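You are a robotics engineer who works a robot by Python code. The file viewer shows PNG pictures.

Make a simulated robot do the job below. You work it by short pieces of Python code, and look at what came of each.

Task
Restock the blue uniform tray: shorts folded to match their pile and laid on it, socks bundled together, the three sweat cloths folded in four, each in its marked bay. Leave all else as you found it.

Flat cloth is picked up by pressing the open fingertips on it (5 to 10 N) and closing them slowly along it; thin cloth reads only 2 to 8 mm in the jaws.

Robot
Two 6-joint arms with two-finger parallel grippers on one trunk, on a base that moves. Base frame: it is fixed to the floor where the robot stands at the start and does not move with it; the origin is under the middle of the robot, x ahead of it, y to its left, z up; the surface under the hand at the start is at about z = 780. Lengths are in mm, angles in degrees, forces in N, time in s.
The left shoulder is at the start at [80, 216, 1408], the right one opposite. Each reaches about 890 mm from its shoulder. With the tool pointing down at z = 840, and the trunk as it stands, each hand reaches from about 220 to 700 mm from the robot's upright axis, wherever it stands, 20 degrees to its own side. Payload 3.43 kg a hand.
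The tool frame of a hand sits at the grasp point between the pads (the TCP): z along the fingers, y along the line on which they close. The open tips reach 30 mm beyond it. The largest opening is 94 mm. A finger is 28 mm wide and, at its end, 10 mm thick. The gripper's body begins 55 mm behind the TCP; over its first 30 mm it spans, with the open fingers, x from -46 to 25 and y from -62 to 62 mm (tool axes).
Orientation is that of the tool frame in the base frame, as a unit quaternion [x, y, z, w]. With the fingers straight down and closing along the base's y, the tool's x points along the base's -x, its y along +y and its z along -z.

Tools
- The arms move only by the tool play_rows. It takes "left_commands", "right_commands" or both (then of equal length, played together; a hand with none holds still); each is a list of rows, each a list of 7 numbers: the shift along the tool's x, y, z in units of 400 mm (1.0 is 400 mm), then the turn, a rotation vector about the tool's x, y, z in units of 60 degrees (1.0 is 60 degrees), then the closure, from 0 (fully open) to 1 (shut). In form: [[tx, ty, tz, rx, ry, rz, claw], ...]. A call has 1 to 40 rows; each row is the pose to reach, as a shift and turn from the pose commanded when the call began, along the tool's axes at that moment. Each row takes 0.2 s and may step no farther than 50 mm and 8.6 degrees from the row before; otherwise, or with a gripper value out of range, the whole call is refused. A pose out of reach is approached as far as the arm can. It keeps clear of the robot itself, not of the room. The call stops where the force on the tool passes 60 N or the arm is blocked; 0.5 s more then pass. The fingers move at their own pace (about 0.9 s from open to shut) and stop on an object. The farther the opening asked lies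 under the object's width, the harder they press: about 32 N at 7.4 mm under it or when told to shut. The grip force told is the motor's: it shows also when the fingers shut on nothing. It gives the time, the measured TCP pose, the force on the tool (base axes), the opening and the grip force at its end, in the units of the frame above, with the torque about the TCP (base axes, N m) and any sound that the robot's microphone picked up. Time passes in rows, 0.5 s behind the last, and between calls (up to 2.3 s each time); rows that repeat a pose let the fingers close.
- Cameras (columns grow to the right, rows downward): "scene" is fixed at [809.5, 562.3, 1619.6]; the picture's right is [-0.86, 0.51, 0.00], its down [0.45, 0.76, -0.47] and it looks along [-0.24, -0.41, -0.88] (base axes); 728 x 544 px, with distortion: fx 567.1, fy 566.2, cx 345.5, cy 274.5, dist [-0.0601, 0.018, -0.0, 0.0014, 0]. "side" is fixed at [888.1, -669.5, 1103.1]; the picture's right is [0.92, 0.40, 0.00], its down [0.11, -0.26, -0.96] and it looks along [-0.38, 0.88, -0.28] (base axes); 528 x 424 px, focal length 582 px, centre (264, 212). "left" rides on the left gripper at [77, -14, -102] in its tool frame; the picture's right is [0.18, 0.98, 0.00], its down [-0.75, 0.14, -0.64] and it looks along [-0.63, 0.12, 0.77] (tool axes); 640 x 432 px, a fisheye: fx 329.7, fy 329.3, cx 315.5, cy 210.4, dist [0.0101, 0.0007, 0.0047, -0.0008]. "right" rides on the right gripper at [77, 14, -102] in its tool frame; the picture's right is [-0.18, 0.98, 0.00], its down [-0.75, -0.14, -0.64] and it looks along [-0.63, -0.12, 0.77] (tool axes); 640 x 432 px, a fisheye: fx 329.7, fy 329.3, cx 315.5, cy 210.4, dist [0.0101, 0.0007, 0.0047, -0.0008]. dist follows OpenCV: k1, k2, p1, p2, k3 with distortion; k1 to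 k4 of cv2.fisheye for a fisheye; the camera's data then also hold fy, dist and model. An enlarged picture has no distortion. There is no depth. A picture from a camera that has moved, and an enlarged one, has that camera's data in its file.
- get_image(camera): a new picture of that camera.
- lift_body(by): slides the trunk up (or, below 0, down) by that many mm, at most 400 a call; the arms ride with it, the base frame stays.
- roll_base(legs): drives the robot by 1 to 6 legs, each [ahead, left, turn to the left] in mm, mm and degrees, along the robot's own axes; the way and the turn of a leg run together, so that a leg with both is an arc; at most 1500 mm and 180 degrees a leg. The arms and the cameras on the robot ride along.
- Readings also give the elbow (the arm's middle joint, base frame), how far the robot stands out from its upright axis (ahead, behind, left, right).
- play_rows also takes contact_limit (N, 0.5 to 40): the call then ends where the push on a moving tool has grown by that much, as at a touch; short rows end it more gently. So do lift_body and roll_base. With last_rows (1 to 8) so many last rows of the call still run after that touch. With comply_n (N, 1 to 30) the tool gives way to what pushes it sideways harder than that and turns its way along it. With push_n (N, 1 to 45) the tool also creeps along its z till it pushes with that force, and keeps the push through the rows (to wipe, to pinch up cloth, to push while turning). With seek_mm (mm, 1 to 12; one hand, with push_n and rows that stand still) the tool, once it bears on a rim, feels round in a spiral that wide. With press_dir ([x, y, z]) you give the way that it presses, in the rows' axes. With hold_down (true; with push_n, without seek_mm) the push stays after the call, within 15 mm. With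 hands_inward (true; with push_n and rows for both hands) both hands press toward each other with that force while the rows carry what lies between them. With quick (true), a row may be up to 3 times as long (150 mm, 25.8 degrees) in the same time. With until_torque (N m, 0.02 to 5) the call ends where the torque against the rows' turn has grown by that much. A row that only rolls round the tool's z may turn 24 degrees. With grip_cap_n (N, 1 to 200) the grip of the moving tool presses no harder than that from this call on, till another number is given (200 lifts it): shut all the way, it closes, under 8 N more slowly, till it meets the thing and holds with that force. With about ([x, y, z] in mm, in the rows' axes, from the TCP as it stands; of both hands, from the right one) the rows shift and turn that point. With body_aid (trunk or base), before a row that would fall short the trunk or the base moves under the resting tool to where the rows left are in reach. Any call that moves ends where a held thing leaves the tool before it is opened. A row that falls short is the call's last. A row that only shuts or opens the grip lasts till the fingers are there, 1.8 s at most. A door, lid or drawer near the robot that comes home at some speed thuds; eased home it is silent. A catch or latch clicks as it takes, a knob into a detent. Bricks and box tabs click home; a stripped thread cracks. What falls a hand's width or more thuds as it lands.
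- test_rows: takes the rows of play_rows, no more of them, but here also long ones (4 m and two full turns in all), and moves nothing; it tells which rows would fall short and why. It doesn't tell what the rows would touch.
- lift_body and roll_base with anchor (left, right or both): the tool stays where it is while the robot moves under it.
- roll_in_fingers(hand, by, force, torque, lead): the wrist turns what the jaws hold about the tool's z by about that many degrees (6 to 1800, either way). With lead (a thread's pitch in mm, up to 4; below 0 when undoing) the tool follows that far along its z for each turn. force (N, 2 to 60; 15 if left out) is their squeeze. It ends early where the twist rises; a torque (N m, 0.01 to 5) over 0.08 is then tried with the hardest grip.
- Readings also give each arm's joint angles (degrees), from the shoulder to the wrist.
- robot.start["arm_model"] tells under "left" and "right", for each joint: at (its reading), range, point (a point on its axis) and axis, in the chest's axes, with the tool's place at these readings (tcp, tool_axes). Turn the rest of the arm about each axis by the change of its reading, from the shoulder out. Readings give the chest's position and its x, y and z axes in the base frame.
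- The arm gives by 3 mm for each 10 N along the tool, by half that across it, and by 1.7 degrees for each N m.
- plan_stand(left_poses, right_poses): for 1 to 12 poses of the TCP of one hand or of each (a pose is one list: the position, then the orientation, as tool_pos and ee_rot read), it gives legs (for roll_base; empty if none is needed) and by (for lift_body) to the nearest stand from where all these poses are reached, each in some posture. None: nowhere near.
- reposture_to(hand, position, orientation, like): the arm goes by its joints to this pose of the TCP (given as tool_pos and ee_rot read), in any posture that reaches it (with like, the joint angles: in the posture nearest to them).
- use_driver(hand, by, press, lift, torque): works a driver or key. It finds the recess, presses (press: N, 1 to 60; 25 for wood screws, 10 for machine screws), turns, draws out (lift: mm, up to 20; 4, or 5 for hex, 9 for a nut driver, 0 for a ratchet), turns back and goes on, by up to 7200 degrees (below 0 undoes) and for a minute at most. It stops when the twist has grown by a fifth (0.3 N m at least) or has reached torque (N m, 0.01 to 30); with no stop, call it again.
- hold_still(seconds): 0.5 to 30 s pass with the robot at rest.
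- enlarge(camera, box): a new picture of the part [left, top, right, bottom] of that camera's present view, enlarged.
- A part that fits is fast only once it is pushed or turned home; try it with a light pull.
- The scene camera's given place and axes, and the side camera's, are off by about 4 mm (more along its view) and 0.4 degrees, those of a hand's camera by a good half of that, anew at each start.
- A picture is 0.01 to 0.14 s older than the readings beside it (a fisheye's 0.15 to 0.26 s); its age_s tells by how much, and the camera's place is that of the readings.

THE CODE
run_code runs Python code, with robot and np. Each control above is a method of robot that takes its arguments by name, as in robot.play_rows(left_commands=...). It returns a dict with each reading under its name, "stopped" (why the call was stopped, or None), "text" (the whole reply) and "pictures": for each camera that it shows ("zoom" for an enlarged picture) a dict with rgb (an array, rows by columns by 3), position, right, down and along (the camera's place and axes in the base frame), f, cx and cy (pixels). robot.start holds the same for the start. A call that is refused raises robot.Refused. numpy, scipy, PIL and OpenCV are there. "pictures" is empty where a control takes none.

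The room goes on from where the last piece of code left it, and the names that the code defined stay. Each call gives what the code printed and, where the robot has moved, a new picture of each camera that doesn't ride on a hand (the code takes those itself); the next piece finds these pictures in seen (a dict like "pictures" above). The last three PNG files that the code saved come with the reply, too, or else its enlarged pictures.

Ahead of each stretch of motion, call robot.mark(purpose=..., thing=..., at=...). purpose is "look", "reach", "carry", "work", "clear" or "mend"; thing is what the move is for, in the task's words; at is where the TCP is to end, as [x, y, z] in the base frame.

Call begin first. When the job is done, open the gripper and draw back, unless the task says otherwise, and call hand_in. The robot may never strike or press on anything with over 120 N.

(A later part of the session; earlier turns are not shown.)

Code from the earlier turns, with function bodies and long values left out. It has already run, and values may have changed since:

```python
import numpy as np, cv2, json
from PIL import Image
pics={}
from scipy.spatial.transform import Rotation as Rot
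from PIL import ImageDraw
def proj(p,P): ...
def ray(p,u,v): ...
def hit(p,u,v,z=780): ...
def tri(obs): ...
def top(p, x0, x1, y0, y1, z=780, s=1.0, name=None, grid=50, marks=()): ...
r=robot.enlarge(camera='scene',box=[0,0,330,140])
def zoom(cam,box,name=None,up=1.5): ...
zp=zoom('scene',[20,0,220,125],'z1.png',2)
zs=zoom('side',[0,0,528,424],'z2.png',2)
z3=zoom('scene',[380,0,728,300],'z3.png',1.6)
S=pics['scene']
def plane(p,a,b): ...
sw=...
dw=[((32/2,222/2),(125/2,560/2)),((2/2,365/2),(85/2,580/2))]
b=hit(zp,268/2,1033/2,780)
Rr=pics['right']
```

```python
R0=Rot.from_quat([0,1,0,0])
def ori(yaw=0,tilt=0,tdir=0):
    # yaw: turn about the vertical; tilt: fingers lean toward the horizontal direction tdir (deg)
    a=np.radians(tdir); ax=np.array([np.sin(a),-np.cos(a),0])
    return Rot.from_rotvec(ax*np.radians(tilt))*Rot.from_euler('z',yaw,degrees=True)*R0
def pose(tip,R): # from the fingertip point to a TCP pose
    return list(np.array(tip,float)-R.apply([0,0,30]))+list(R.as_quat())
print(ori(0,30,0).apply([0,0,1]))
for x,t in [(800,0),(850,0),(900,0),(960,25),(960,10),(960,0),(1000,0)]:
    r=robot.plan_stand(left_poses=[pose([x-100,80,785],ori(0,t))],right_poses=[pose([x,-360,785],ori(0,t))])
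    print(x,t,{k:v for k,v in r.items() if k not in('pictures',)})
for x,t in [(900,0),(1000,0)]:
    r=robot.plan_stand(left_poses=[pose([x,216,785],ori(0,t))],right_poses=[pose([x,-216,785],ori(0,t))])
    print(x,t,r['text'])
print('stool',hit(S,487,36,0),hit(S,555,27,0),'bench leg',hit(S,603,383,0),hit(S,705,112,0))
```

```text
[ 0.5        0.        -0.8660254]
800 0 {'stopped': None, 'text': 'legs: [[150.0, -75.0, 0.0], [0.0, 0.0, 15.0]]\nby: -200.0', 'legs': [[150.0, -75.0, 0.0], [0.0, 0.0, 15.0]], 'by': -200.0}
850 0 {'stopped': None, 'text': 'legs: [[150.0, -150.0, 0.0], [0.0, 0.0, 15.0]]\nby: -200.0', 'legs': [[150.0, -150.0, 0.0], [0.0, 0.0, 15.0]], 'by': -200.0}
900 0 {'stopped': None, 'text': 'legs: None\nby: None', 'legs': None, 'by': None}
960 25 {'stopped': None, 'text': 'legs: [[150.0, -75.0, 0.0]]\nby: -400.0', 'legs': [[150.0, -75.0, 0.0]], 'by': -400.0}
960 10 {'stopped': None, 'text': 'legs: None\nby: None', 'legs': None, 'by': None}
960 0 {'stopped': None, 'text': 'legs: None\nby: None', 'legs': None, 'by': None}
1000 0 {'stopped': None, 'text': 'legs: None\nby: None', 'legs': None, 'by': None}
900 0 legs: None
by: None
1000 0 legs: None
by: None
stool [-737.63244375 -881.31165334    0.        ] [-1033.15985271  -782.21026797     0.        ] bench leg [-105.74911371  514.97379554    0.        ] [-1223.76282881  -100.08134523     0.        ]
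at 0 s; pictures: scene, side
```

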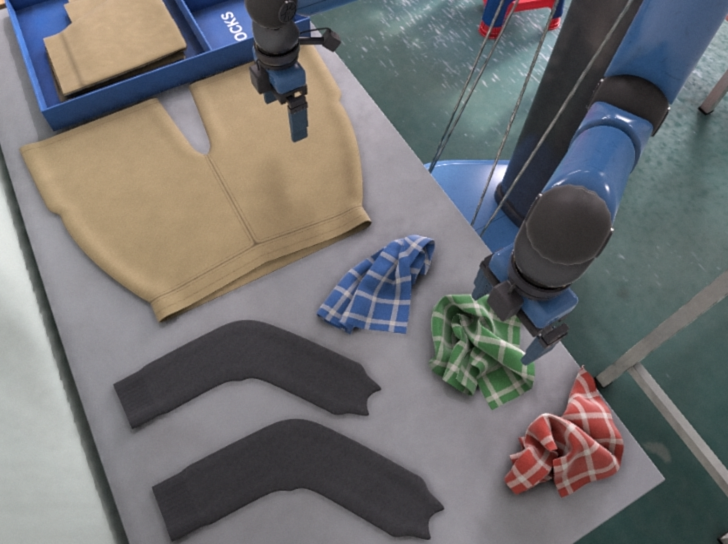

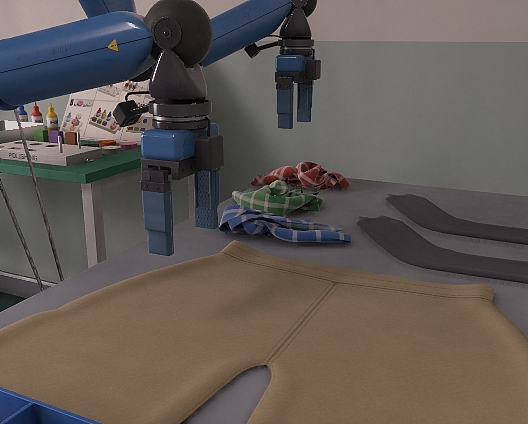

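```python
from scipy.interpolate import PchipInterpolator
from scipy.optimize import least_squares
np.set_printoptions(precision=1,suppress=True,linewidth=160)
st=dict(robot.start); claw={'left':0.0,'right':0.0}
def upd(r,show=True):
    for k,v in r.items():
        if k not in('pictures',): st[k]=v
    if show:
        print('t',r.get('time_s'),'stopped:',r.get('stopped'),'| base',st['robot x, y, heading'],'chest z',st['chest position'][2])
        for h in('left','right'):
            p,R=cur(h); print('  ',h,'tip',p+R.apply([0,0,30]),'F',st[h+'_ft_force'],'w',st[h+'_width'],'g',st[h+'_grip_force'],'q',st[h+'_joint angles'])
        for k in r:
            if 'sound' in k or 'heard' in k: print(k,r[k])
    return r
def cur(h): return np.array(st[h+'_tool_pos'],float),Rot.from_quat(st[h+'_ee_rot'])
def tip(h):
    p,R=cur(h); return p+R.apply([0,0,30])
def cl(w): return float(np.clip(1-w/94.,0,1))
AM=robot.start['arm_model']; JI=[0,1,3,4,5,6]
def fk(h,q):
    m=AM[h]; T=np.eye(4); pts=[]
    for i in JI:
        a=np.array(m['axis'][i]); p=np.array(m['point'][i])
        pts.append(T[:3,:3]@p+T[:3,3])
        Rm=Rot.from_rotvec(a/np.linalg.norm(a)*np.radians(q[i]-m['at'][i])).as_matrix()
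        A=np.eye(4);A[:3,:3]=Rm;A[:3,3]=p-Rm@p; T=T@A
    return T[:3,:3]@np.array(m['tcp'])+T[:3,3], Rot.from_matrix(T[:3,:3]@np.array(m['tool_axes']).T), pts
def ik(h,tp,R,stand=None,q0=None):
    if stand is None: stand=(*st['robot x, y, heading'],st['chest position'][2])
    Rb=Rot.from_euler('z',stand[2],degrees=True); o=np.array([stand[0],stand[1],stand[3]])
    p=Rb.inv().apply(np.array(tp)-R.apply([0,0,30])-o); Rc=Rb.inv()*R
    rg=np.array(AM[h]['range'])[JI]
    q0=np.array(st[h+'_joint angles'] if q0 is None else q0,float)
    def full(x): q=np.zeros(7);q[JI]=x;return q
    def f(x):
        a,b,_=fk(h,full(x)); return np.r_[a-p,(b*Rc.inv()).as_rotvec()*300]
    s=least_squares(f,np.clip(q0[JI],rg[:,0]+.1,rg[:,1]-.1),bounds=(rg[:,0],rg[:,1]),xtol=1e-4,ftol=1e-4)
    q=full(s.x); pts=[Rb.apply(x)+o for x in fk(h,q)[2]]
    return q,float(np.linalg.norm(s.fun)),pts
def plan(W,v=35,a=7.5,ease=True):
    # W: {hand:[(tip,R or None,opening or None),...]} same count; returns {hand:[(tcp,R,claw)]}
    n=len(next(iter(W.values()))); K={}
    for h,w in W.items():
        p,R=cur(h); P=[p+R.apply([0,0,30])];Rs=[R];C=[claw[h]]
        for t,r,o in w:
            P.append(P[-1] if t is None else np.array(t,float)); Rs.append(Rs[-1] if r is None else r); C.append(C[-1] if o is None else cl(o))
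        Q=[x.as_quat() for x in Rs]
        for i in range(1,len(Q)):
            if Q[i]@Q[i-1]<0: Q[i]=-Q[i]
        K[h]=(np.array(P),np.array(Q),np.array(C),Rs)
    seg=np.array([max(max(np.linalg.norm(k[0][i+1]-k[0][i])/v,np.degrees((k[3][i+1]*k[3][i].inv()).magnitude())/a,abs(k[2][i+1]-k[2][i])/0.2,0.05) for k in K.values()) for i in range(n)])
    kn=np.r_[0,np.cumsum(seg)]; s=np.linspace(0,kn[-1],600)
    F={h:[PchipInterpolator(kn,x) for x in k[:3]] for h,k in K.items()}
    def ev(h,s):
        R=Rot.from_quat(F[h][1](s)); return F[h][0](s)-R.apply([0,0,30]),R,np.clip(F[h][2](s),0,1)
    dl=np.zeros(len(s)-1)
    for h in W:
        P,R,C=ev(h,s); dl=np.maximum.reduce([dl,np.linalg.norm(np.diff(P,axis=0),axis=1)/v,np.degrees((R[1:]*R[:-1].inv()).magnitude())/a,np.abs(np.diff(C))/0.25])
    L=np.r_[0,np.cumsum(dl+1e-9)]
    N=int(np.ceil(L[-1]+(1.3 if ease else 0))); N=max(N,1); w=np.ones(N)
    if ease and N>=3: w[0]=.5;w[-1]=.35
    while w.max()*L[-1]/w.sum()>1.001: N+=1; w=np.insert(w,1,1.0)
    ss=np.interp(np.cumsum(w)/w.sum()*L[-1],L,s)
    out={}
    for h in W:
        P,R,C=ev(h,ss); out[h]=[(P[i],R[i],float(C[i])) for i in range(N)]
    return out
def torows(h,seq):
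    p0,R0_=cur(h)
    return [list(map(float,R0_.inv().apply(p-p0)/400))+list(map(float,np.degrees((R0_.inv()*R).as_rotvec())/60))+[c] for p,R,c in seq]
def check(T,stand=None,every=3):
    for h,seq in T.items():
        q=None;worst=0;Q=[]
        for i in list(range(0,len(seq),every))+[len(seq)-1]:
            p,R,c=seq[i]; q,e,pts=ik(h,p+R.apply([0,0,30]),R,stand,q); Q.append(q)
            if e>2: print('  short',h,i,round(e,1),q)
        Q=np.array(Q); print(h,len(seq),'rows; qmin',Q.min(0),'qmax',Q.max(0))
def test(T):
    n=len(next(iter(T.values()))); idx=list(range(n)) if n<=40 else list(np.linspace(0,n-1,40).round().astype(int))
    r=robot.test_rows(**{h+'_commands':torows(h,[T[h][i] for i in idx]) for h in T}); print(r['text']); return r
def play(T,show=True,**kw):
    n=len(next(iter(T.values()))); i=0
    while i<n:
        j=min(n,i+40)
        # keep each call's total turn under 170 degrees
        for k in range(i,j):
            if any((T[h][k][1]*cur(h)[1].inv()).magnitude()>np.radians(170) for h in T): j=k;break
        r=robot.play_rows(**{h+'_commands':torows(h,T[h][i:j]) for h in T},**kw)
        for h in T: claw[h]=T[h][j-1][2]
        upd(r,show and (j==n or r['stopped'] is not None)); i=j
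        if r['stopped']: break
    return r
def go(W,v=40,a=7.8,dry=False,**kw):
    T=plan(W,v,a)
    if dry: check(T); test(T); return T
    return play(T,**kw)
def img(c): return robot.get_image(camera=c)['pictures'][c]
def save(p,name,up=2):
    I=Image.fromarray(p['rgb']); I.resize((int(I.width*up),int(I.height*up)),Image.LANCZOS).save(name)
def boxof(p,x0,x1,y0,y1,z=785):
    u,v=proj(p,np.array([[x,y,z] for x in(x0,x1) for y in(y0,y1)])); H,W=p['rgb'].shape[:2]
    return [int(max(0,u.min())),int(max(0,v.min())),int(min(W,u.max()+1)),int(min(H,v.max()+1))]
def ztop(x0,x1,y0,y1,name,z=783,s=None,cam='scene',marks=(),grid=50):
    base=S if cam=='scene' else img(cam)
    p=zoom(cam,boxof(base,x0,x1,y0,y1,z))
    if s is None: s=min(1300/(y1-y0),1000/(x1-x0))
    top(p,x0,x1,y0,y1,z=z,s=s,name=name,marks=marks,grid=grid); return p
p1=ztop(300,700,-480,-100,'a.png')
p2=ztop(400,720,-50,250,'b.png')
p3=ztop(650,1050,-450,150,'c.png')
for h in('left','right'): print(ik(h,tip(h),cur(h)[1])[:2])
```

```text
(array([  26.4,   17.9,    0. ,   97.3,    0. , -115. ,  -26.6]), 0.3234335848535466)
(array([ -13.4,   19.3,    0. ,   83.1,    0. , -102.3,   13.6]), 2.2931932870146827e-06)
at 0 s; pictures: a.png, b.png, c.png
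```

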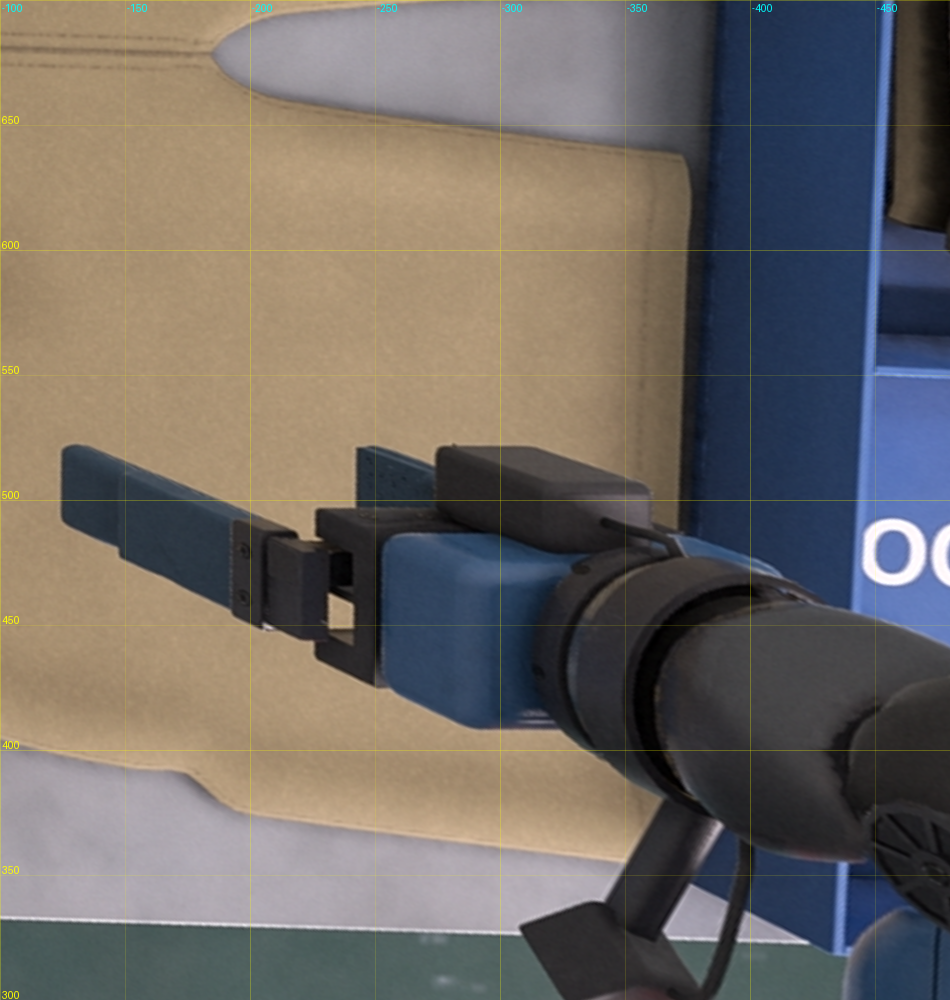

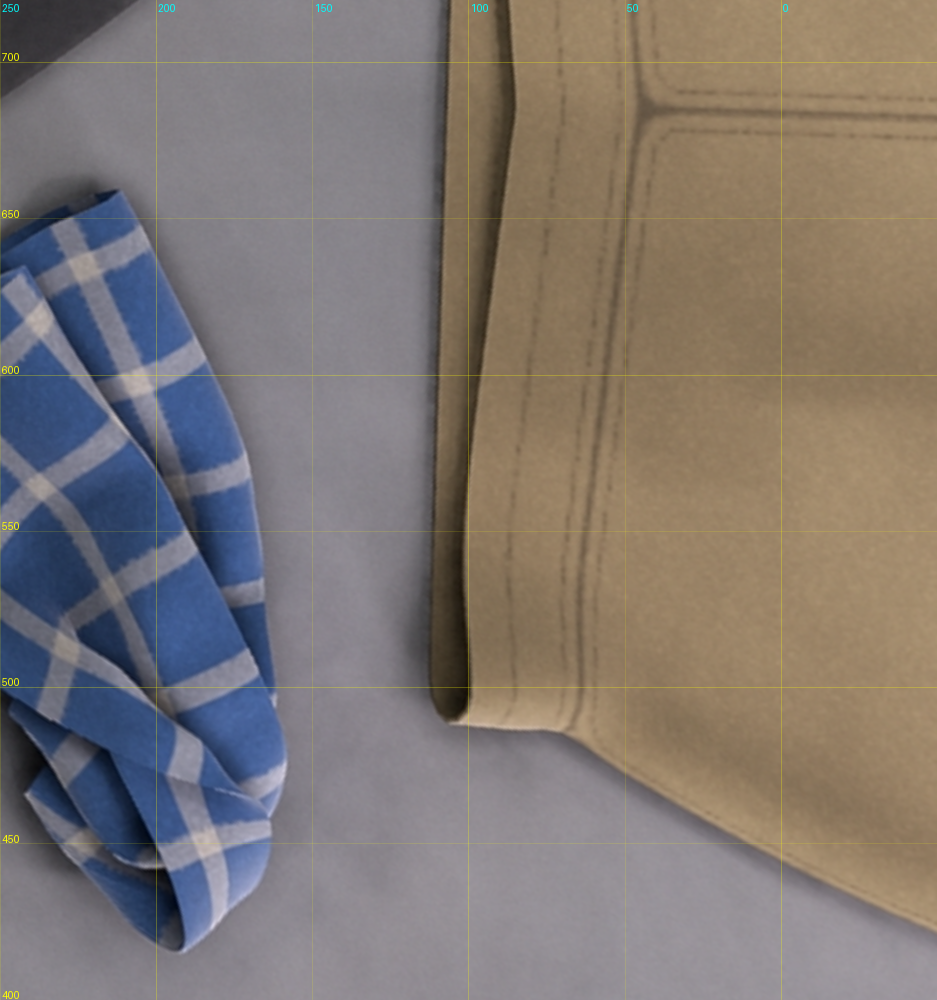

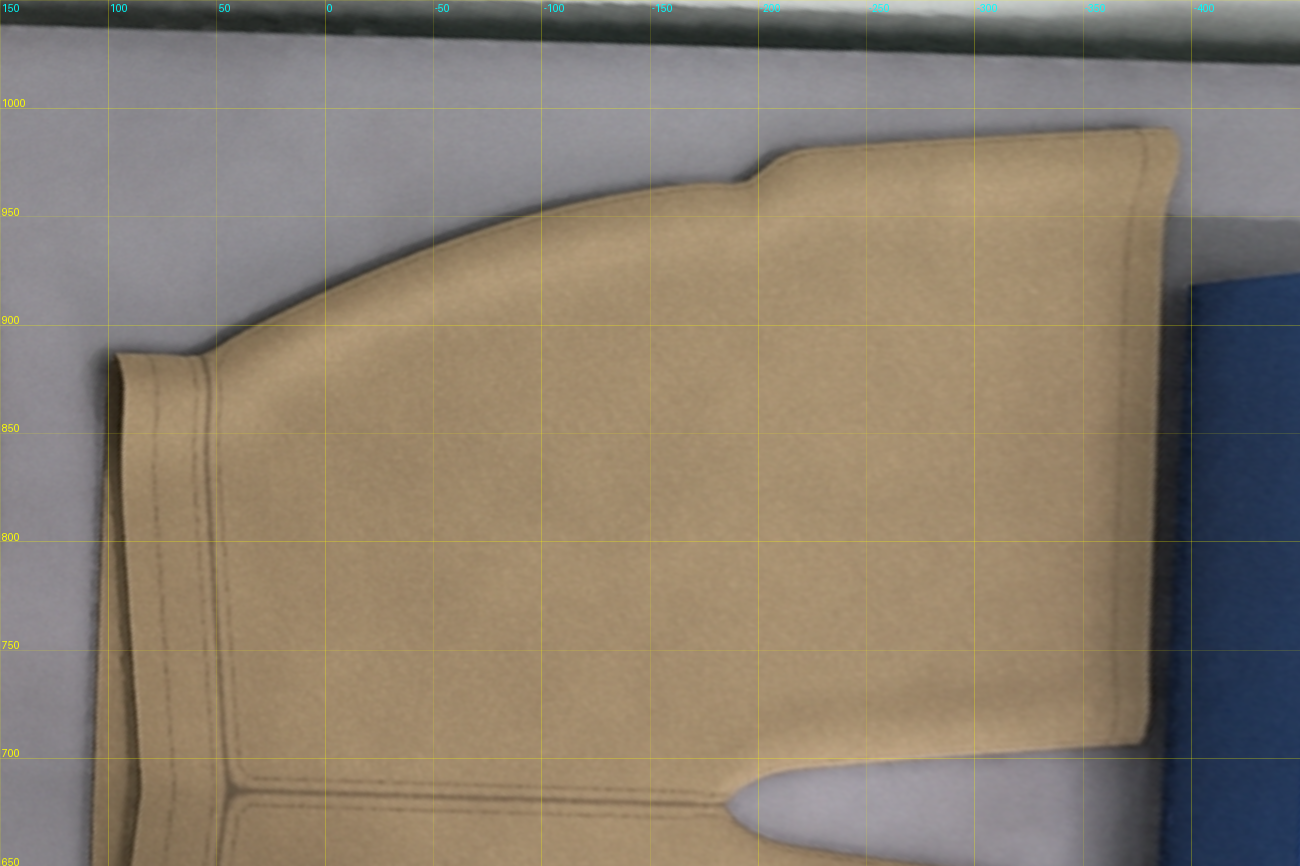

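```python
def stand_now():
    c=st['chest position']; a=st['chest axes'][0]; return (c[0],c[1],np.degrees(np.arctan2(a[1],a[0])),c[2])
_ik=ik
def ik(h,tp,R,stand=None,q0=None): return _ik(h,tp,R,stand_now() if stand is None else stand,q0)
YL,YR=-91.5,88.5
foldL=[([503,88,780],0),([520,88,830],3),([580,86,885],12),([680,83,915],22),([770,81,880],22),([825,79,815],20),([835,79,800],20)]
foldR=[([375,-335,780],0),([405,-333,840],3),([520,-330,935],18),([680,-333,975],32),([830,-340,925],32),([925,-348,825],30),([942,-350,802],30)]
for stand in [(145,-125,0,1273),(145,-125,0,1300)]:
  print(stand)
  for h,f,Y in(('left',foldL,YL),('right',foldR,YR)):
    q=np.array([0,0,0,90,0,-90,-Y*1.0])
    for p,t in f:
        q,e,pts=ik(h,p,ori(Y,t),stand,q); print(h,p,t,round(e,1),q,pts[2])
```

```text
(145, -125, 0, 1273)
left [503, 88, 780] 0 228.7 [107.  -66.    0.  142.2  23.1 -83.  157.3] [ 317.  -211.7 1092. ]
left [520, 88, 830] 3 237.5 [107.  -66.    0.  147.   26.6 -89.4 159.2] [ 317.  -211.7 1092. ]
left [580, 86, 885] 12 268.2 [107.  -66.    0.  147.   37.5 -93.3 159.6] [ 317.  -211.7 1092. ]
left [680, 83, 915] 22 327.2 [107.  -66.    0.  147.   49.  -97.4 160.7] [ 317.  -211.7 1092. ]
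left [770, 81, 880] 22 402.8 [107.  -66.    0.  145.1  51.1 -96.8 159.6] [ 317.  -211.7 1092. ]
left [825, 79, 815] 20 449.8 [107.  -66.    0.  124.6  54.5 -82.5 142.3] [ 317.  -211.7 1092. ]
left [835, 79, 800] 20 456.6 [107.  -66.    0.  120.4  56.  -79.5 138.4] [ 317.  -211.7 1092. ]
right [375, -335, 780] 0 0.0 [  -2.2  -32.3    0.   141.2    0.  -108.9  -86.3] [  62.8 -346.9  946.9]
right [405, -333, 840] 3 17.4 [  -2.6  -27.2    0.   147.    -0.2 -115.   -86. ] [  92.1 -346.8  934. ]
right [520, -330, 935] 18 42.9 [  -2.7   -9.6    0.   147.    -1.  -115.   -86.4] [ 200.6 -341.9  909.7]
right [680, -333, 975] 32 0.0 [  -1.3   14.     0.   132.3   -0.8 -114.3  -87.7] [ 348.5 -337.8  930.6]
right [830, -340, 925] 32 0.0 [ -0.1  27.6   0.   98.   -0.  -93.6 -88.4] [ 425.7 -340.4  969.4]
right [925, -348, 825] 30 0.0 [  0.7  40.4   0.   57.5   0.4 -67.9 -89.3] [ 487.9 -344.  1021.4]
right [942, -350, 802] 30 0.0 [  0.9  45.    0.   44.9   0.5 -59.9 -89.5] [ 507.  -345.1 1043.1]
(145, -125, 0, 1300)
left [503, 88, 780] 0 226.5 [107.  -66.    0.  136.7  23.7 -76.9 154.8] [ 317.  -211.7 1119. ]
left [520, 88, 830] 3 234.8 [107.  -66.    0.  145.7  25.9 -87.8 158.6] [ 317.  -211.7 1119. ]
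left [580, 86, 885] 12 262.6 [107.  -66.    0.  147.   36.3 -92.9 159.5] [ 317.  -211.7 1119. ]
left [680, 83, 915] 22 322.8 [107.  -66.    0.  147.   47.7 -96.9 160.6] [ 317.  -211.7 1119. ]
left [770, 81, 880] 22 400.2 [107.  -66.    0.  137.9  51.2 -91.5 153.7] [ 317.  -211.7 1119. ]
left [825, 79, 815] 20 446.0 [107.  -66.    0.  118.8  56.1 -77.9 136.9] [ 317.  -211.7 1119. ]
left [835, 79, 800] 20 452.9 [107.  -66.    0.  115.   57.5 -75.3 133.2] [ 317.  -211.7 1119. ]
right [375, -335, 780] 0 0.0 [  -2.2  -33.1    0.   136.7    0.  -103.6  -86.3] [  57.8 -347.1  976.5]
right [405, -333, 840] 3 0.0 [  -2.6  -26.8    0.   144.5   -0.2 -114.7  -85.9] [  94.6 -346.7  960. ]
right [520, -330, 935] 18 21.6 [  -2.7  -11.2    0.   147.    -1.  -115.   -86.4] [ 190.6 -342.4  937.5]
right [680, -333, 975] 32 0.0 [  -1.3   10.5    0.   130.6   -0.7 -109.1  -87.6] [ 327.1 -338.3  950.6]
right [830, -340, 925] 32 0.0 [ -0.1  25.7   0.   95.8  -0.  -89.5 -88.4] [ 415.4 -340.5  989.8]
right [925, -348, 825] 30 0.0 [  0.7  40.5   0.   52.4   0.4 -63.  -89.3] [ 488.5 -344.  1049. ]
right [942, -350, 802] 30 0.0 [  0.9  46.5   0.   37.1   0.5 -53.6 -89.6] [ 513.1 -345.2 1077.7]
at 0 s; pictures: none, as the robot has not moved
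```

```python
def ik(h,tp,R,stand=None,q0=None):
    stand=stand_now() if stand is None else stand
    best=None
    xa=R.apply([1,0,0]); yaw=np.degrees(np.arctan2(-xa[1],-xa[0]))-stand[2]
    for g in ([] if q0 is None else [q0])+[np.array([0,10,0,90,0,-90,(1 if h=='left' else -1)*((yaw+180)%360-180)])]:
        r=_ik(h,tp,R,stand,g)
        if best is None or r[1]<best[1]: best=r
        if best[1]<1: break
    return best
foldR=[([375,-335,780],0),([410,-333,835],2),([530,-330,915],15),([680,-333,965],32),([830,-340,920],32),([925,-348,825],32),([942,-350,802],32)]
for stand in [(145,-60,0,1300),(145,-125,0,1320),(145,-200,0,1300)]:
  print(stand)
  for h,f,Y in(('left',foldL,YL),('right',foldR,YR)):
    q=None
    for p,t in f:
        q,e,pts=ik(h,p,ori(Y,t),stand,q); print(h,p,t,round(e,1),q,pts[2])
```

```text
(145, -60, 0, 1300)
left [503, 88, 780] 0 0.0 [ -13.6   -9.6    0.   120.4    0.  -110.8  -77.9] [201.7 161.1 936.6]
left [520, 88, 830] 3 8.8 [ -13.4   -7.3    0.   126.4   -0.8 -115.   -78.5] [215.9 157.6 936. ]
left [580, 86, 885] 12 11.5 [ -12.7    0.     0.   128.3   -2.9 -115.   -80.3] [261.2 147.3 937.8]
left [680, 83, 915] 22 0.0 [ -11.2   11.7    0.   119.1   -4.4 -109.2  -82.6] [332.7 134.2 952.9]
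left [770, 81, 880] 22 0.0 [ -9.2  21.5   0.   97.4  -3.5 -97.2 -83.3] [389.9 128.6 976.6]
left [825, 79, 815] 20 0.0 [ -8.4  28.9   0.   74.   -2.9 -83.1 -83.3] [ 430.1  125.3 1000.8]
left [835, 79, 800] 20 0.0 [ -8.2  30.5   0.   68.6  -2.9 -79.4 -83.3] [ 438.4  124.7 1006.8]
right [375, -335, 780] 0 0.0 [  21.5  -31.     0.   135.7   -0.  -104.6 -110. ] [  80.5 -218.8  970.6]
right [410, -333, 835] 2 3.3 [  17.9  -24.3    0.   141.6    0.7 -115.  -106.1] [ 115.  -240.3  954.7]
right [530, -330, 915] 15 21.3 [  12.4   -8.9    0.   141.5    3.6 -115.   -98.8] [ 206.  -271.6  936.4]
right [680, -333, 965] 32 0.0 [   9.8    9.9    0.   128.9    5.4 -107.1  -95.3] [ 322.  -292.6  949.6]
right [830, -340, 920] 32 0.0 [  7.6  26.    0.   94.3   4.  -88.6 -95.1] [ 415.3 -301.2  990.8]
right [925, -348, 825] 32 0.0 [  7.2  40.    0.   52.7   4.3 -60.9 -96.7] [ 484.  -308.3 1046.4]
right [942, -350, 802] 32 0.0 [  7.1  46.    0.   37.3   4.8 -51.6 -97.6] [ 508.8 -311.4 1075. ]
(145, -125, 0, 1320)
left [503, 88, 780] 0 0.0 [  -0.5  -11.6    0.   118.5   -0.  -107.   -91. ] [188.4  90.8 957.7]
left [520, 88, 830] 3 0.0 [  -0.5   -8.6    0.   125.1   -0.  -113.5  -91. ] [206.9  90.7 956.3]
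left [580, 86, 885] 12 0.0 [  -0.8   -1.4    0.   127.6   -0.2 -114.2  -90.8] [253.1  90.1 957. ]
left [680, 83, 915] 22 0.0 [  -1.2    9.     0.   118.7   -0.5 -105.7  -90.5] [318.   88.6 968. ]
left [770, 81, 880] 22 0.0 [ -1.2  19.5   0.   96.7  -0.4 -94.2 -90.4] [380.7  87.3 991. ]
left [825, 79, 815] 20 0.0 [ -1.3  27.6   0.   72.5  -0.4 -80.1 -90.2] [ 425.5   86.1 1016.2]
left [835, 79, 800] 20 0.0 [ -1.2  29.4   0.   66.9  -0.4 -76.3 -90.2] [ 434.9   86.  1022.7]
right [375, -335, 780] 0 0.0 [ -2.2 -33.5   0.  133.3   0.  -99.8 -86.3] [  56.  -347.1  997.4]
right [410, -333, 835] 2 0.0 [  -2.5  -26.7    0.   139.7   -0.1 -111.   -86. ] [  95.3 -346.4  979.7]
right [530, -330, 915] 15 6.6 [  -2.5   -9.5    0.   140.4   -0.7 -115.   -86.4] [ 201.7 -341.7  956.7]
right [680, -333, 965] 32 0.0 [  -1.3    7.     0.   128.2   -0.7 -103.2  -87.5] [ 305.5 -338.8  965. ]
right [830, -340, 920] 32 0.0 [ -0.1  24.2   0.   93.5  -0.  -85.6 -88.4] [ 406.9 -340.5 1004.8]
right [925, -348, 825] 32 0.0 [  0.7  39.4   0.   50.2   0.5 -57.6 -89.4] [ 483.2 -344.  1063.6]
right [942, -350, 802] 32 0.0 [  0.9  46.3   0.   32.9   0.6 -47.3 -89.7] [ 512.4 -345.3 1096.8]
(145, -200, 0, 1300)
left [503, 88, 780] 0 0.0 [  14.6   -9.4    0.   120.2   -0.  -110.8 -106.1] [203.    9.9 936.6]
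left [520, 88, 830] 3 8.9 [  14.4   -7.1    0.   126.2    0.8 -115.  -105.5] [217.1  13.6 935.9]
left [580, 86, 885] 12 11.5 [  12.9    0.1    0.   128.2    3.  -115.  -102.8] [261.3  23.9 937.8]
left [680, 83, 915] 22 0.0 [  10.4   11.6    0.   119.3    4.1 -109.2  -99.8] [332.2  35.3 952.6]
left [770, 81, 880] 22 0.0 [  8.2  21.3   0.   97.7   3.1 -97.2 -98.7] [389.3  39.1 976. ]
left [825, 79, 815] 20 0.0 [  7.   28.6   0.   74.5   2.4 -83.3 -98.3] [429.2  40.5 999.7]
left [835, 79, 800] 20 0.0 [  6.8  30.2   0.   69.2   2.4 -79.5 -98.4] [ 437.5   41.  1005.6]
right [375, -335, 780] 0 0.0 [ -28.2  -29.4    0.   134.8    0.  -105.4  -60.3] [  96.6 -484.5  966.2]
right [410, -333, 835] 2 5.5 [ -25.   -22.9    0.   140.5   -0.9 -115.   -63.9] [ 127.7 -461.   952. ]
right [530, -330, 915] 15 22.8 [ -19.2   -7.7    0.   140.2   -5.5 -115.   -72.6] [ 213.8 -419.5  936.1]
right [680, -333, 965] 32 0.0 [ -14.    10.6    0.   128.    -7.7 -107.2  -78.8] [ 324.6 -390.8  950.8]
right [830, -340, 920] 32 0.0 [ -8.9  26.2   0.   93.9  -4.7 -88.5 -80.8] [ 415.9 -385.6  991.6]
right [925, -348, 825] 32 0.0 [ -6.7  39.9   0.   52.9  -4.1 -61.  -80.8] [ 483.7 -385.3 1045.8]
right [942, -350, 802] 32 0.0 [ -6.3  45.6   0.   38.   -4.3 -51.9 -80.5] [ 507.8 -384.3 1073.2]
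at 0 s; pictures: none, as the robot has not moved
```

```python
def drive(x,y,hd=None,**kw):
    s=stand_now(); hd=s[2] if hd is None else hd
    d=Rot.from_euler('z',-s[2],degrees=True).apply([x-s[0],y-s[1],0]); dh=hd-s[2]
    # a leg with a turn is an arc: way and turn run together
    if abs(dh)>0.05:
        th=np.radians(dh); V=np.array([[np.sin(th),-(1-np.cos(th))],[1-np.cos(th),np.sin(th)]])/th
        d=np.r_[np.linalg.solve(V,d[:2]),0]
    return upd(robot.roll_base(legs=[[float(d[0]),float(d[1]),float(dh)]],**kw))
robot.mark(purpose='reach',thing='shorts',at=[503,88,810])
r=drive(145,-125)
print(r['text'])
```

```text
t 1.8 stopped: None | base [141.9, -123.6, 0.5] chest z 1407.3
   left tip [623.3 293.6 940.3] F [-0.3, -0.5, 0.5] w 94.0 g 0.0 q [26.9, 17.9, 0.0, 97.4, 0.0, -115.2, -26.9]
   right tip [ 683.2 -227.5  873. ] F [-1.2, -0.2, 0.4] w 94.0 g 0.0 q [-13.8, 19.4, 0.0, 83.0, 0.0, -102.3, 13.8]
time_s: 1.8
left_tool_pos: [623.4, 293.5, 970.3]
left_ee_rot: [-0.002, 1.0, 0.002, -0.001]
left_ft_force: [-0.3, -0.5, 0.5]
left_torque: [0.03, -0.05, -0.07]
left_width: 94.0
left_grip_force: 0.0
left_joint angles: [26.9, 17.9, 0.0, 97.4, 0.0, -115.2, -26.9]
left_elbow: [351.0, 157.0, 1074.0]
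right_tool_pos: [683.3, -227.6, 903.0]
right_ee_rot: [-0.002, 1.0, 0.001, -0.001]
right_ft_force: [-1.2, -0.2, 0.4]
right_torque: [0.02, -0.18, 0.04]
right_width: 94.0
right_grip_force: 0.0
right_joint angles: [-13.8, 19.4, 0.0, 83.0, 0.0, -102.3, 13.8]
right_elbow: [373.0, -304.0, 1078.0]
trunk travel left (down, up): [-739.0, 101.0]
robot x, y, heading: [141.9, -123.6, 0.5]
stands out: [590.0, 400.0, 480.0, 380.0]
chest position: [144.5, -127.7, 1407.3]
chest axes: [[1.0, 0.0032, -0.0022], [-0.0032, 1.0, 0.0015], [0.0022, -0.0015, 1.0]]
at 2 s; pictures: scene, side
```

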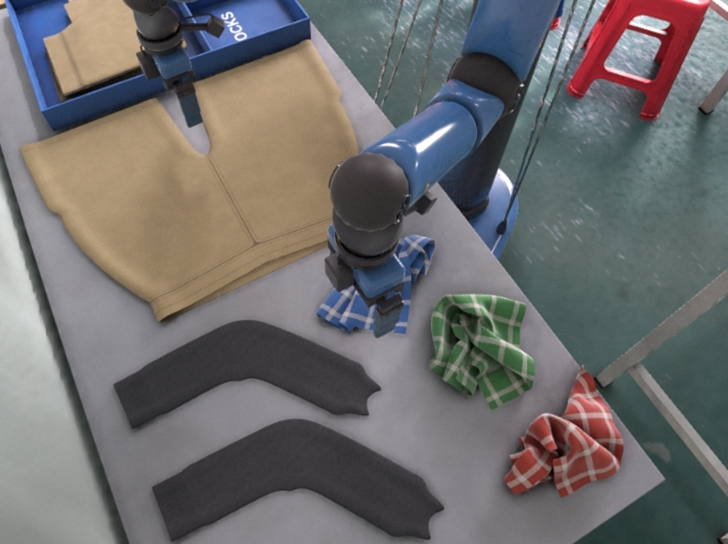

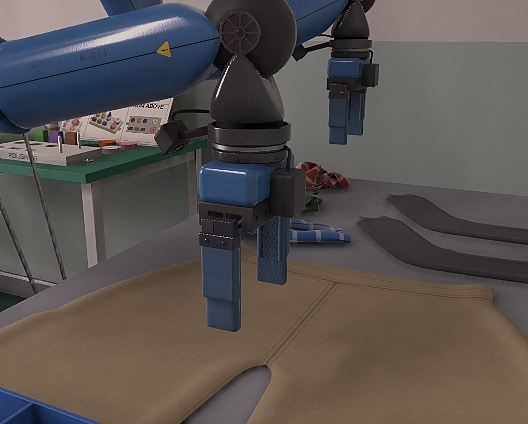

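```python
keep={'L1':img('left'),'R1':img('right')}
save(keep['L1'],'l.png',1.5)
ztop(300,620,-760,-250,'a.png',z=785)
T=go({'left':[([503,88,900],ori(YL),50)],'right':[([376,-335,897],ori(YR),50)]},dry=True)
```

```text
short left 3 6.0 [  21.7    8.6    0.   107.2   -0.2 -115.   -46.7]
  short left 6 5.3 [  16.4    2.     0.   113.7   -0.2 -115.   -62.8]
left 14 rows; qmin [  -0.2  -10.1    0.    98.9   -0.3 -115.   -91.5] qmax [  26.2   16.4    0.   123.2   -0.  -113.1  -29.8]
right 14 rows; qmin [ -13.8  -32.7    0.    86.3    0.  -110.6  -85.4] qmax [  -2.9   17.     0.   138.3    0.1 -103.4   10.3]
left hand would fall short: row 2, 3, 4, 5, 6, 7, 8 (row 2: joint 5 at its end (1 is at the shoulder); short by 10.0 mm and 4.0 degrees; another posture of the arm reaches the last pose; with body_aid the robot looks for a place from which the rows are in reach)
at 2 s; pictures: scene, side, l.png, a.png
```

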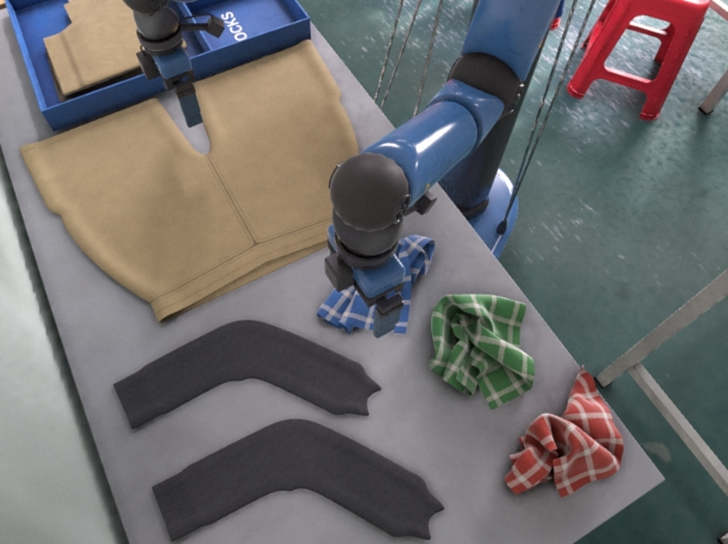

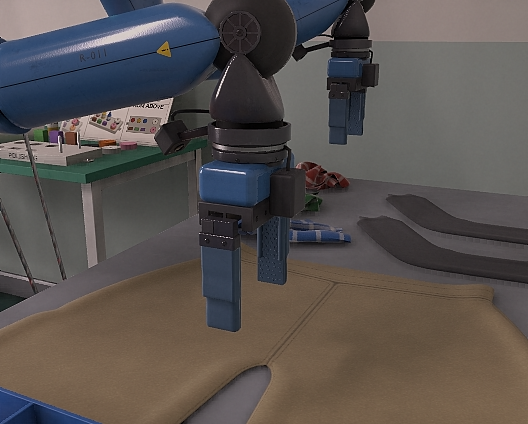

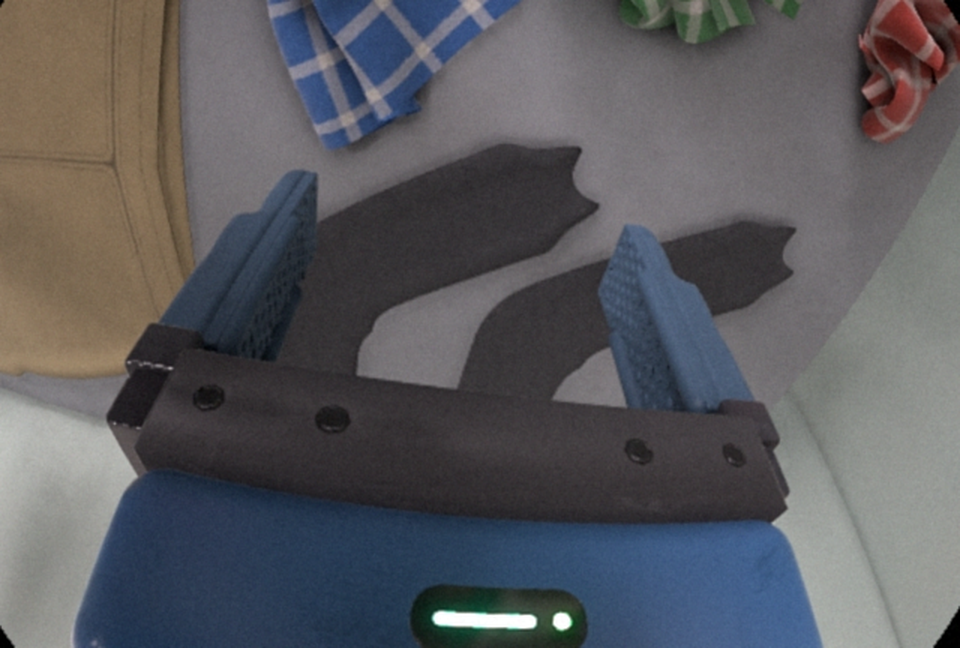

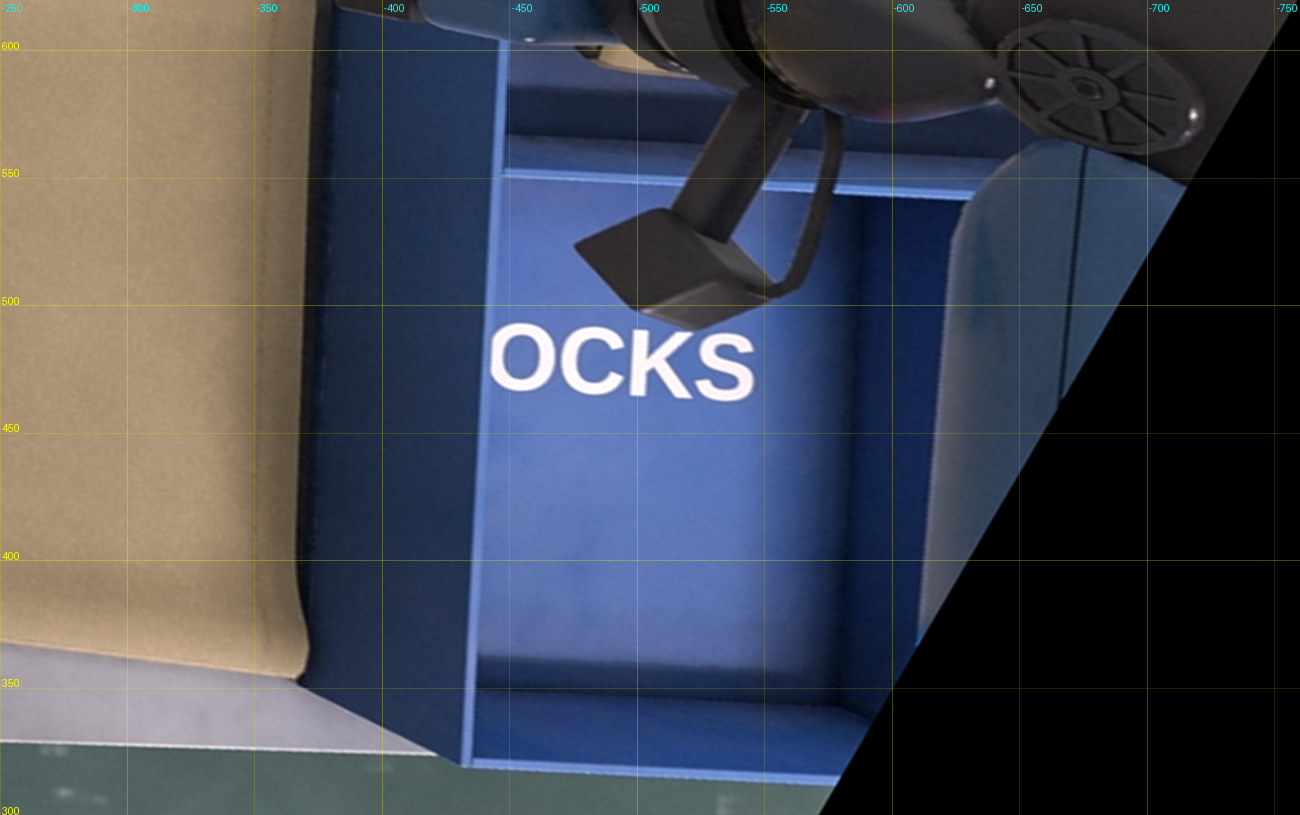

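```python
W={'left':[([585,215,905],ori(-35),75),([503,88,898],ori(YL),50)],'right':[([560,-275,885],ori(35),75),([377,-334,897],ori(YR),50)]}
T=plan(W); check(T)
robot.mark(purpose='reach',thing='shorts',at=[503,88,810])
play(T)
upd(robot.lift_body(by=-88))
L=img('left');Rr=img('right');save(L,'l.png',1.5);save(Rr,'r.png',1.5)
```

```text
left 14 rows; qmin [  -0.2  -10.2    0.    98.2   -0.3 -114.8  -91.5] qmax [  26.2   16.6    0.   123.    -0.  -112.8  -29.8]
right 14 rows; qmin [ -13.7  -32.5    0.    86.2    0.  -111.1  -85.1] qmax [  -3.3   17.1    0.   138.2    0.1 -103.4   10.1]
t 5.0 stopped: None | base [141.4, -123.1, 0.5] chest z 1407.3
   left tip [500.5  89.5 898.7] F [0.5, 0.2, 2.1] w 51.0 g 0.1 q [-0.4, -10.2, 0.0, 123.2, 0.0, -112.8, -91.5]
   right tip [ 374.5 -331.6  898.2] F [0.4, 0.3, 0.0] w 51.0 g 0.0 q [-3.3, -32.7, 0.0, 138.5, -0.1, -105.5, -85.2]
t 6.6 stopped: None | base [141.4, -123.1, 0.5] chest z 1319.2
   left tip [500.7  89.4 810.7] F [-0.3, 0.6, 0.2] w 51.0 g 0.1 q [-0.4, -10.2, 0.0, 123.1, 0.1, -112.7, -91.4]
   right tip [ 374.9 -331.9  810.9] F [0.9, -0.5, 2.0] w 51.0 g 0.1 q [-3.2, -32.5, 0.0, 138.5, -0.1, -105.8, -85.1]
at 7 s; pictures: scene, side, l.png, r.png
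```

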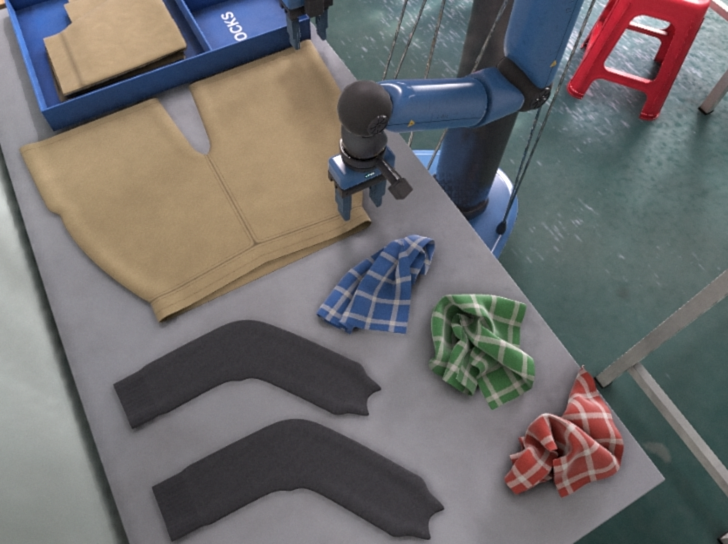

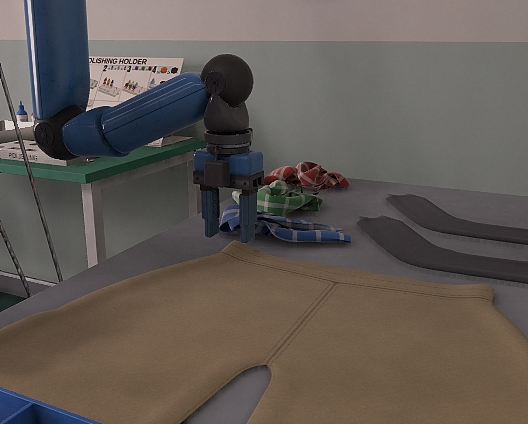

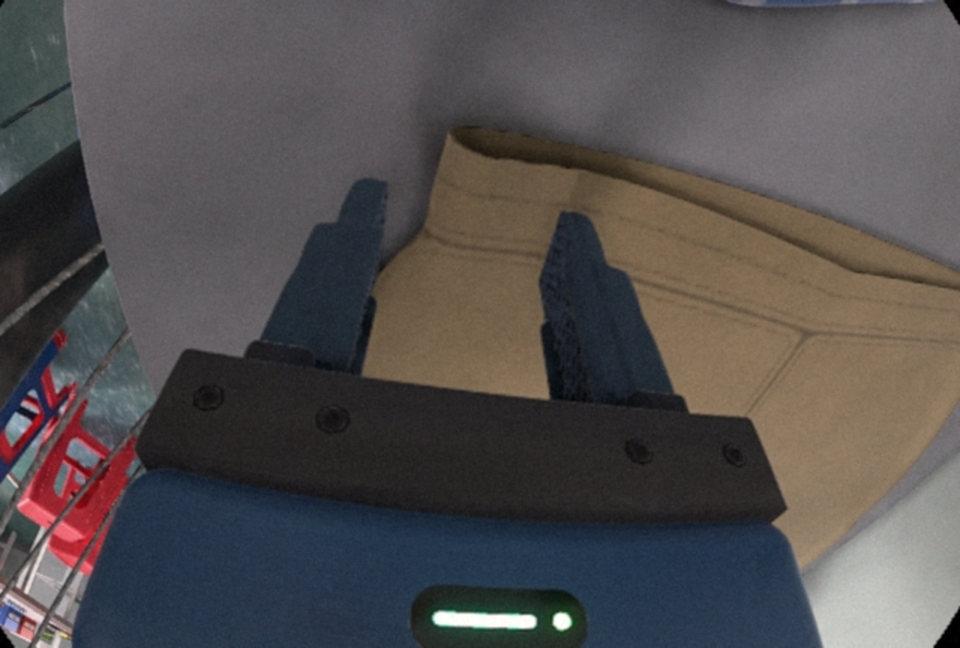

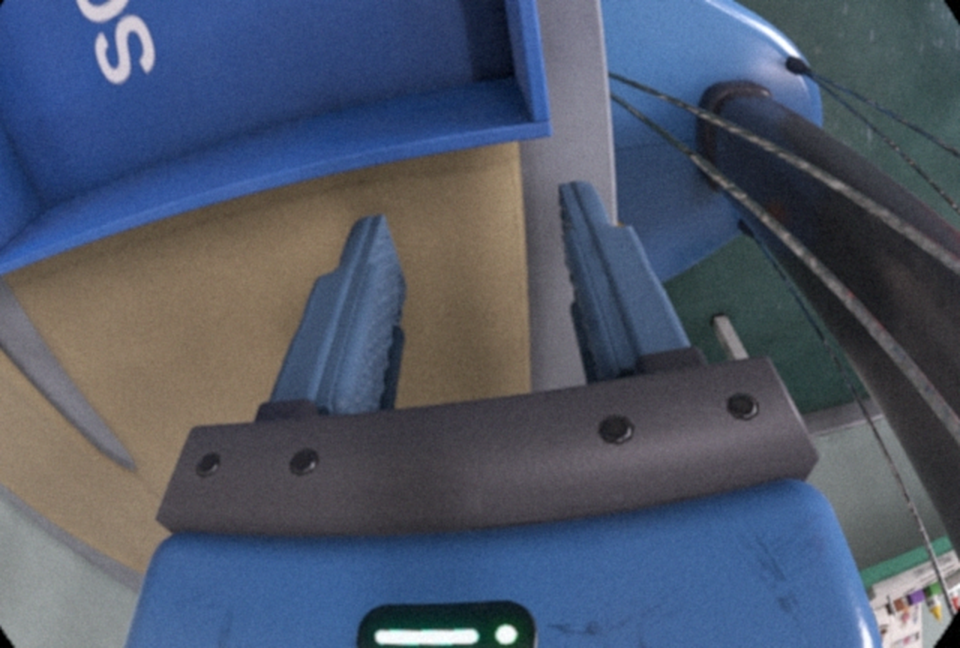

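```python
print(hit(Rr,521/1.5,170/1.5,786),hit(Rr,527/1.5,300/1.5,786),'table edge',hit(Rr,612/1.5,150/1.5,778))
print(hit(L,449/1.5,133/1.5,790),hit(L,425/1.5,228/1.5,790))
print(tri([(L,806/1.5,335/1.5),(S,511/2,487/2),(zs,671/2,568/2)]))
T=plan({'left':[([503,89,792],ori(YL),50),([503,89,772],None,None)],'right':[([377,-333,792],ori(YR),50),([377,-333,772],None,None)]},v=5)
r=play(T,contact_limit=6)
print(r['text'][:300])
```

```text
[ 356.1 -339.4  786. ] [ 362.6 -283.1  786. ] table edge [ 322.5 -338.1  778. ]
[488.7 115.1 790. ] [484.9  78.9 790. ]
(array([683.7,  46. , 783.7]), [3.049438225464624, 2.7760930875895515, 1.4177267485045313])
t 8.9 stopped: stopped in row 9 (left hand): the force on the tool changed by as much as was asked; the commanded pose now lies on the row's line, as far along as the tool got | base [141.5, -123.1, 0.5] chest z 1319.1
   left tip [503.2  89.4 783.4] F [1.2, 0.7, 2.4] w 51.0 g 0.0 q [-0.3, -10.9, 0.0, 118.7, 0.1, -107.5, -91.4]
   right tip [ 376.9 -333.3  782.8] F [0.5, 0.4, 2.6] w 51.2 g 0.5 q [-2.2, -32.5, 0.0, 133.5, 0.2, -101.0, -86.1]
time_s: 8.9
left_tool_pos: [503.0, 89.5, 813.4]
left_ee_rot: [0.717, 0.697, 0.001, 0.003]
left_ft_force: [1.2, 0.7, 2.4]
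left_torque: [-0.1, 0.14, 0.01]
left_width: 51.0
left_grip_force: 0.0
left_joint angles: [-0.3, -10.9, 0.0, 118.7, 0.1, -107.5, -91.4]
left_elbow: [188.0, 91.0, 956.0]
right_tool_
at 9 s; pictures: scene, side
```

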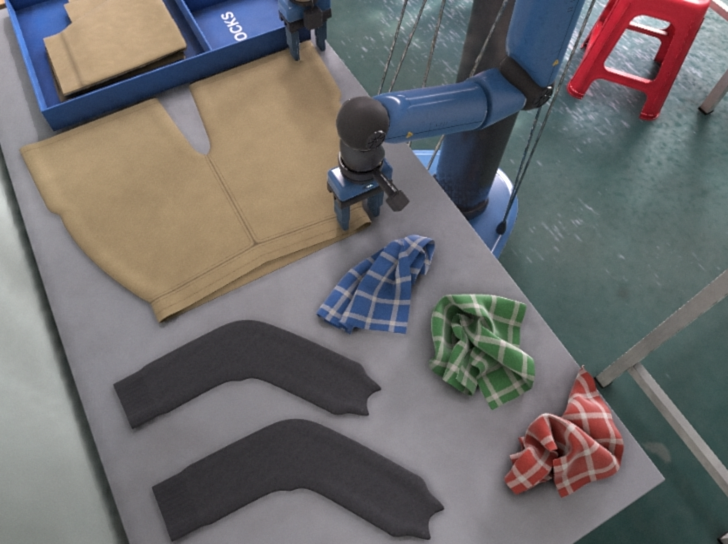

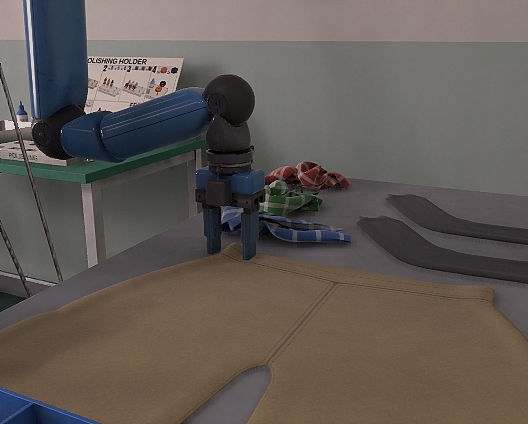

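```python
def pinch(hands,push=7,shift=None,n=9,settle=4,hold=2):
    T={}
    for h in hands:
        p,R=cur(h); c0=claw[h]; d=np.zeros(3) if shift is None or h not in shift else np.array(shift[h],float)
        T[h]=[(p,R,c0)]*settle+[(p+d*(i+1)/n,R,c0+(1-c0)*(i+1)/n) for i in range(n)]+[(p+d,R,1.0)]*hold
    return play(T,push_n=push)
r=pinch(['left','right'],7,{'left':[14,0,0],'right':[14,0,0]})
print(r['text'][:200])
L=img('left');Rr=img('right');save(L,'l.png',1.5);save(Rr,'r.png',1.5)
```

```text
t 12.3 stopped: None | base [141.4, -123.1, 0.5] chest z 1319.2
   left tip [516.   88.7 783.3] F [-1.4, -1.5, 5.5] w 8.0 g 32.0 q [-0.5, -8.5, 0.0, 116.5, 0.0, -108.0, -91.3]
   right tip [ 390.  -332.8  783.8] F [-2.4, 1.8, 7.6] w 7.6 g 12.0 q [-2.0, -29.7, 0.0, 132.2, 0.3, -102.8, -86.0]
time_s: 12.3
left_tool_pos: [516.0, 88.7, 813.3]
left_ee_rot: [0.718, 0.697, 0.0, 0.0]
left_ft_force: [-1.4, -1.5, 5.5]
left_mean force: [-1.8, -2.17, 6.63]
left_torque: [-0.08, 0.17, -0.02]
left_widt
at 12 s; pictures: scene, side, l.png, r.png
```

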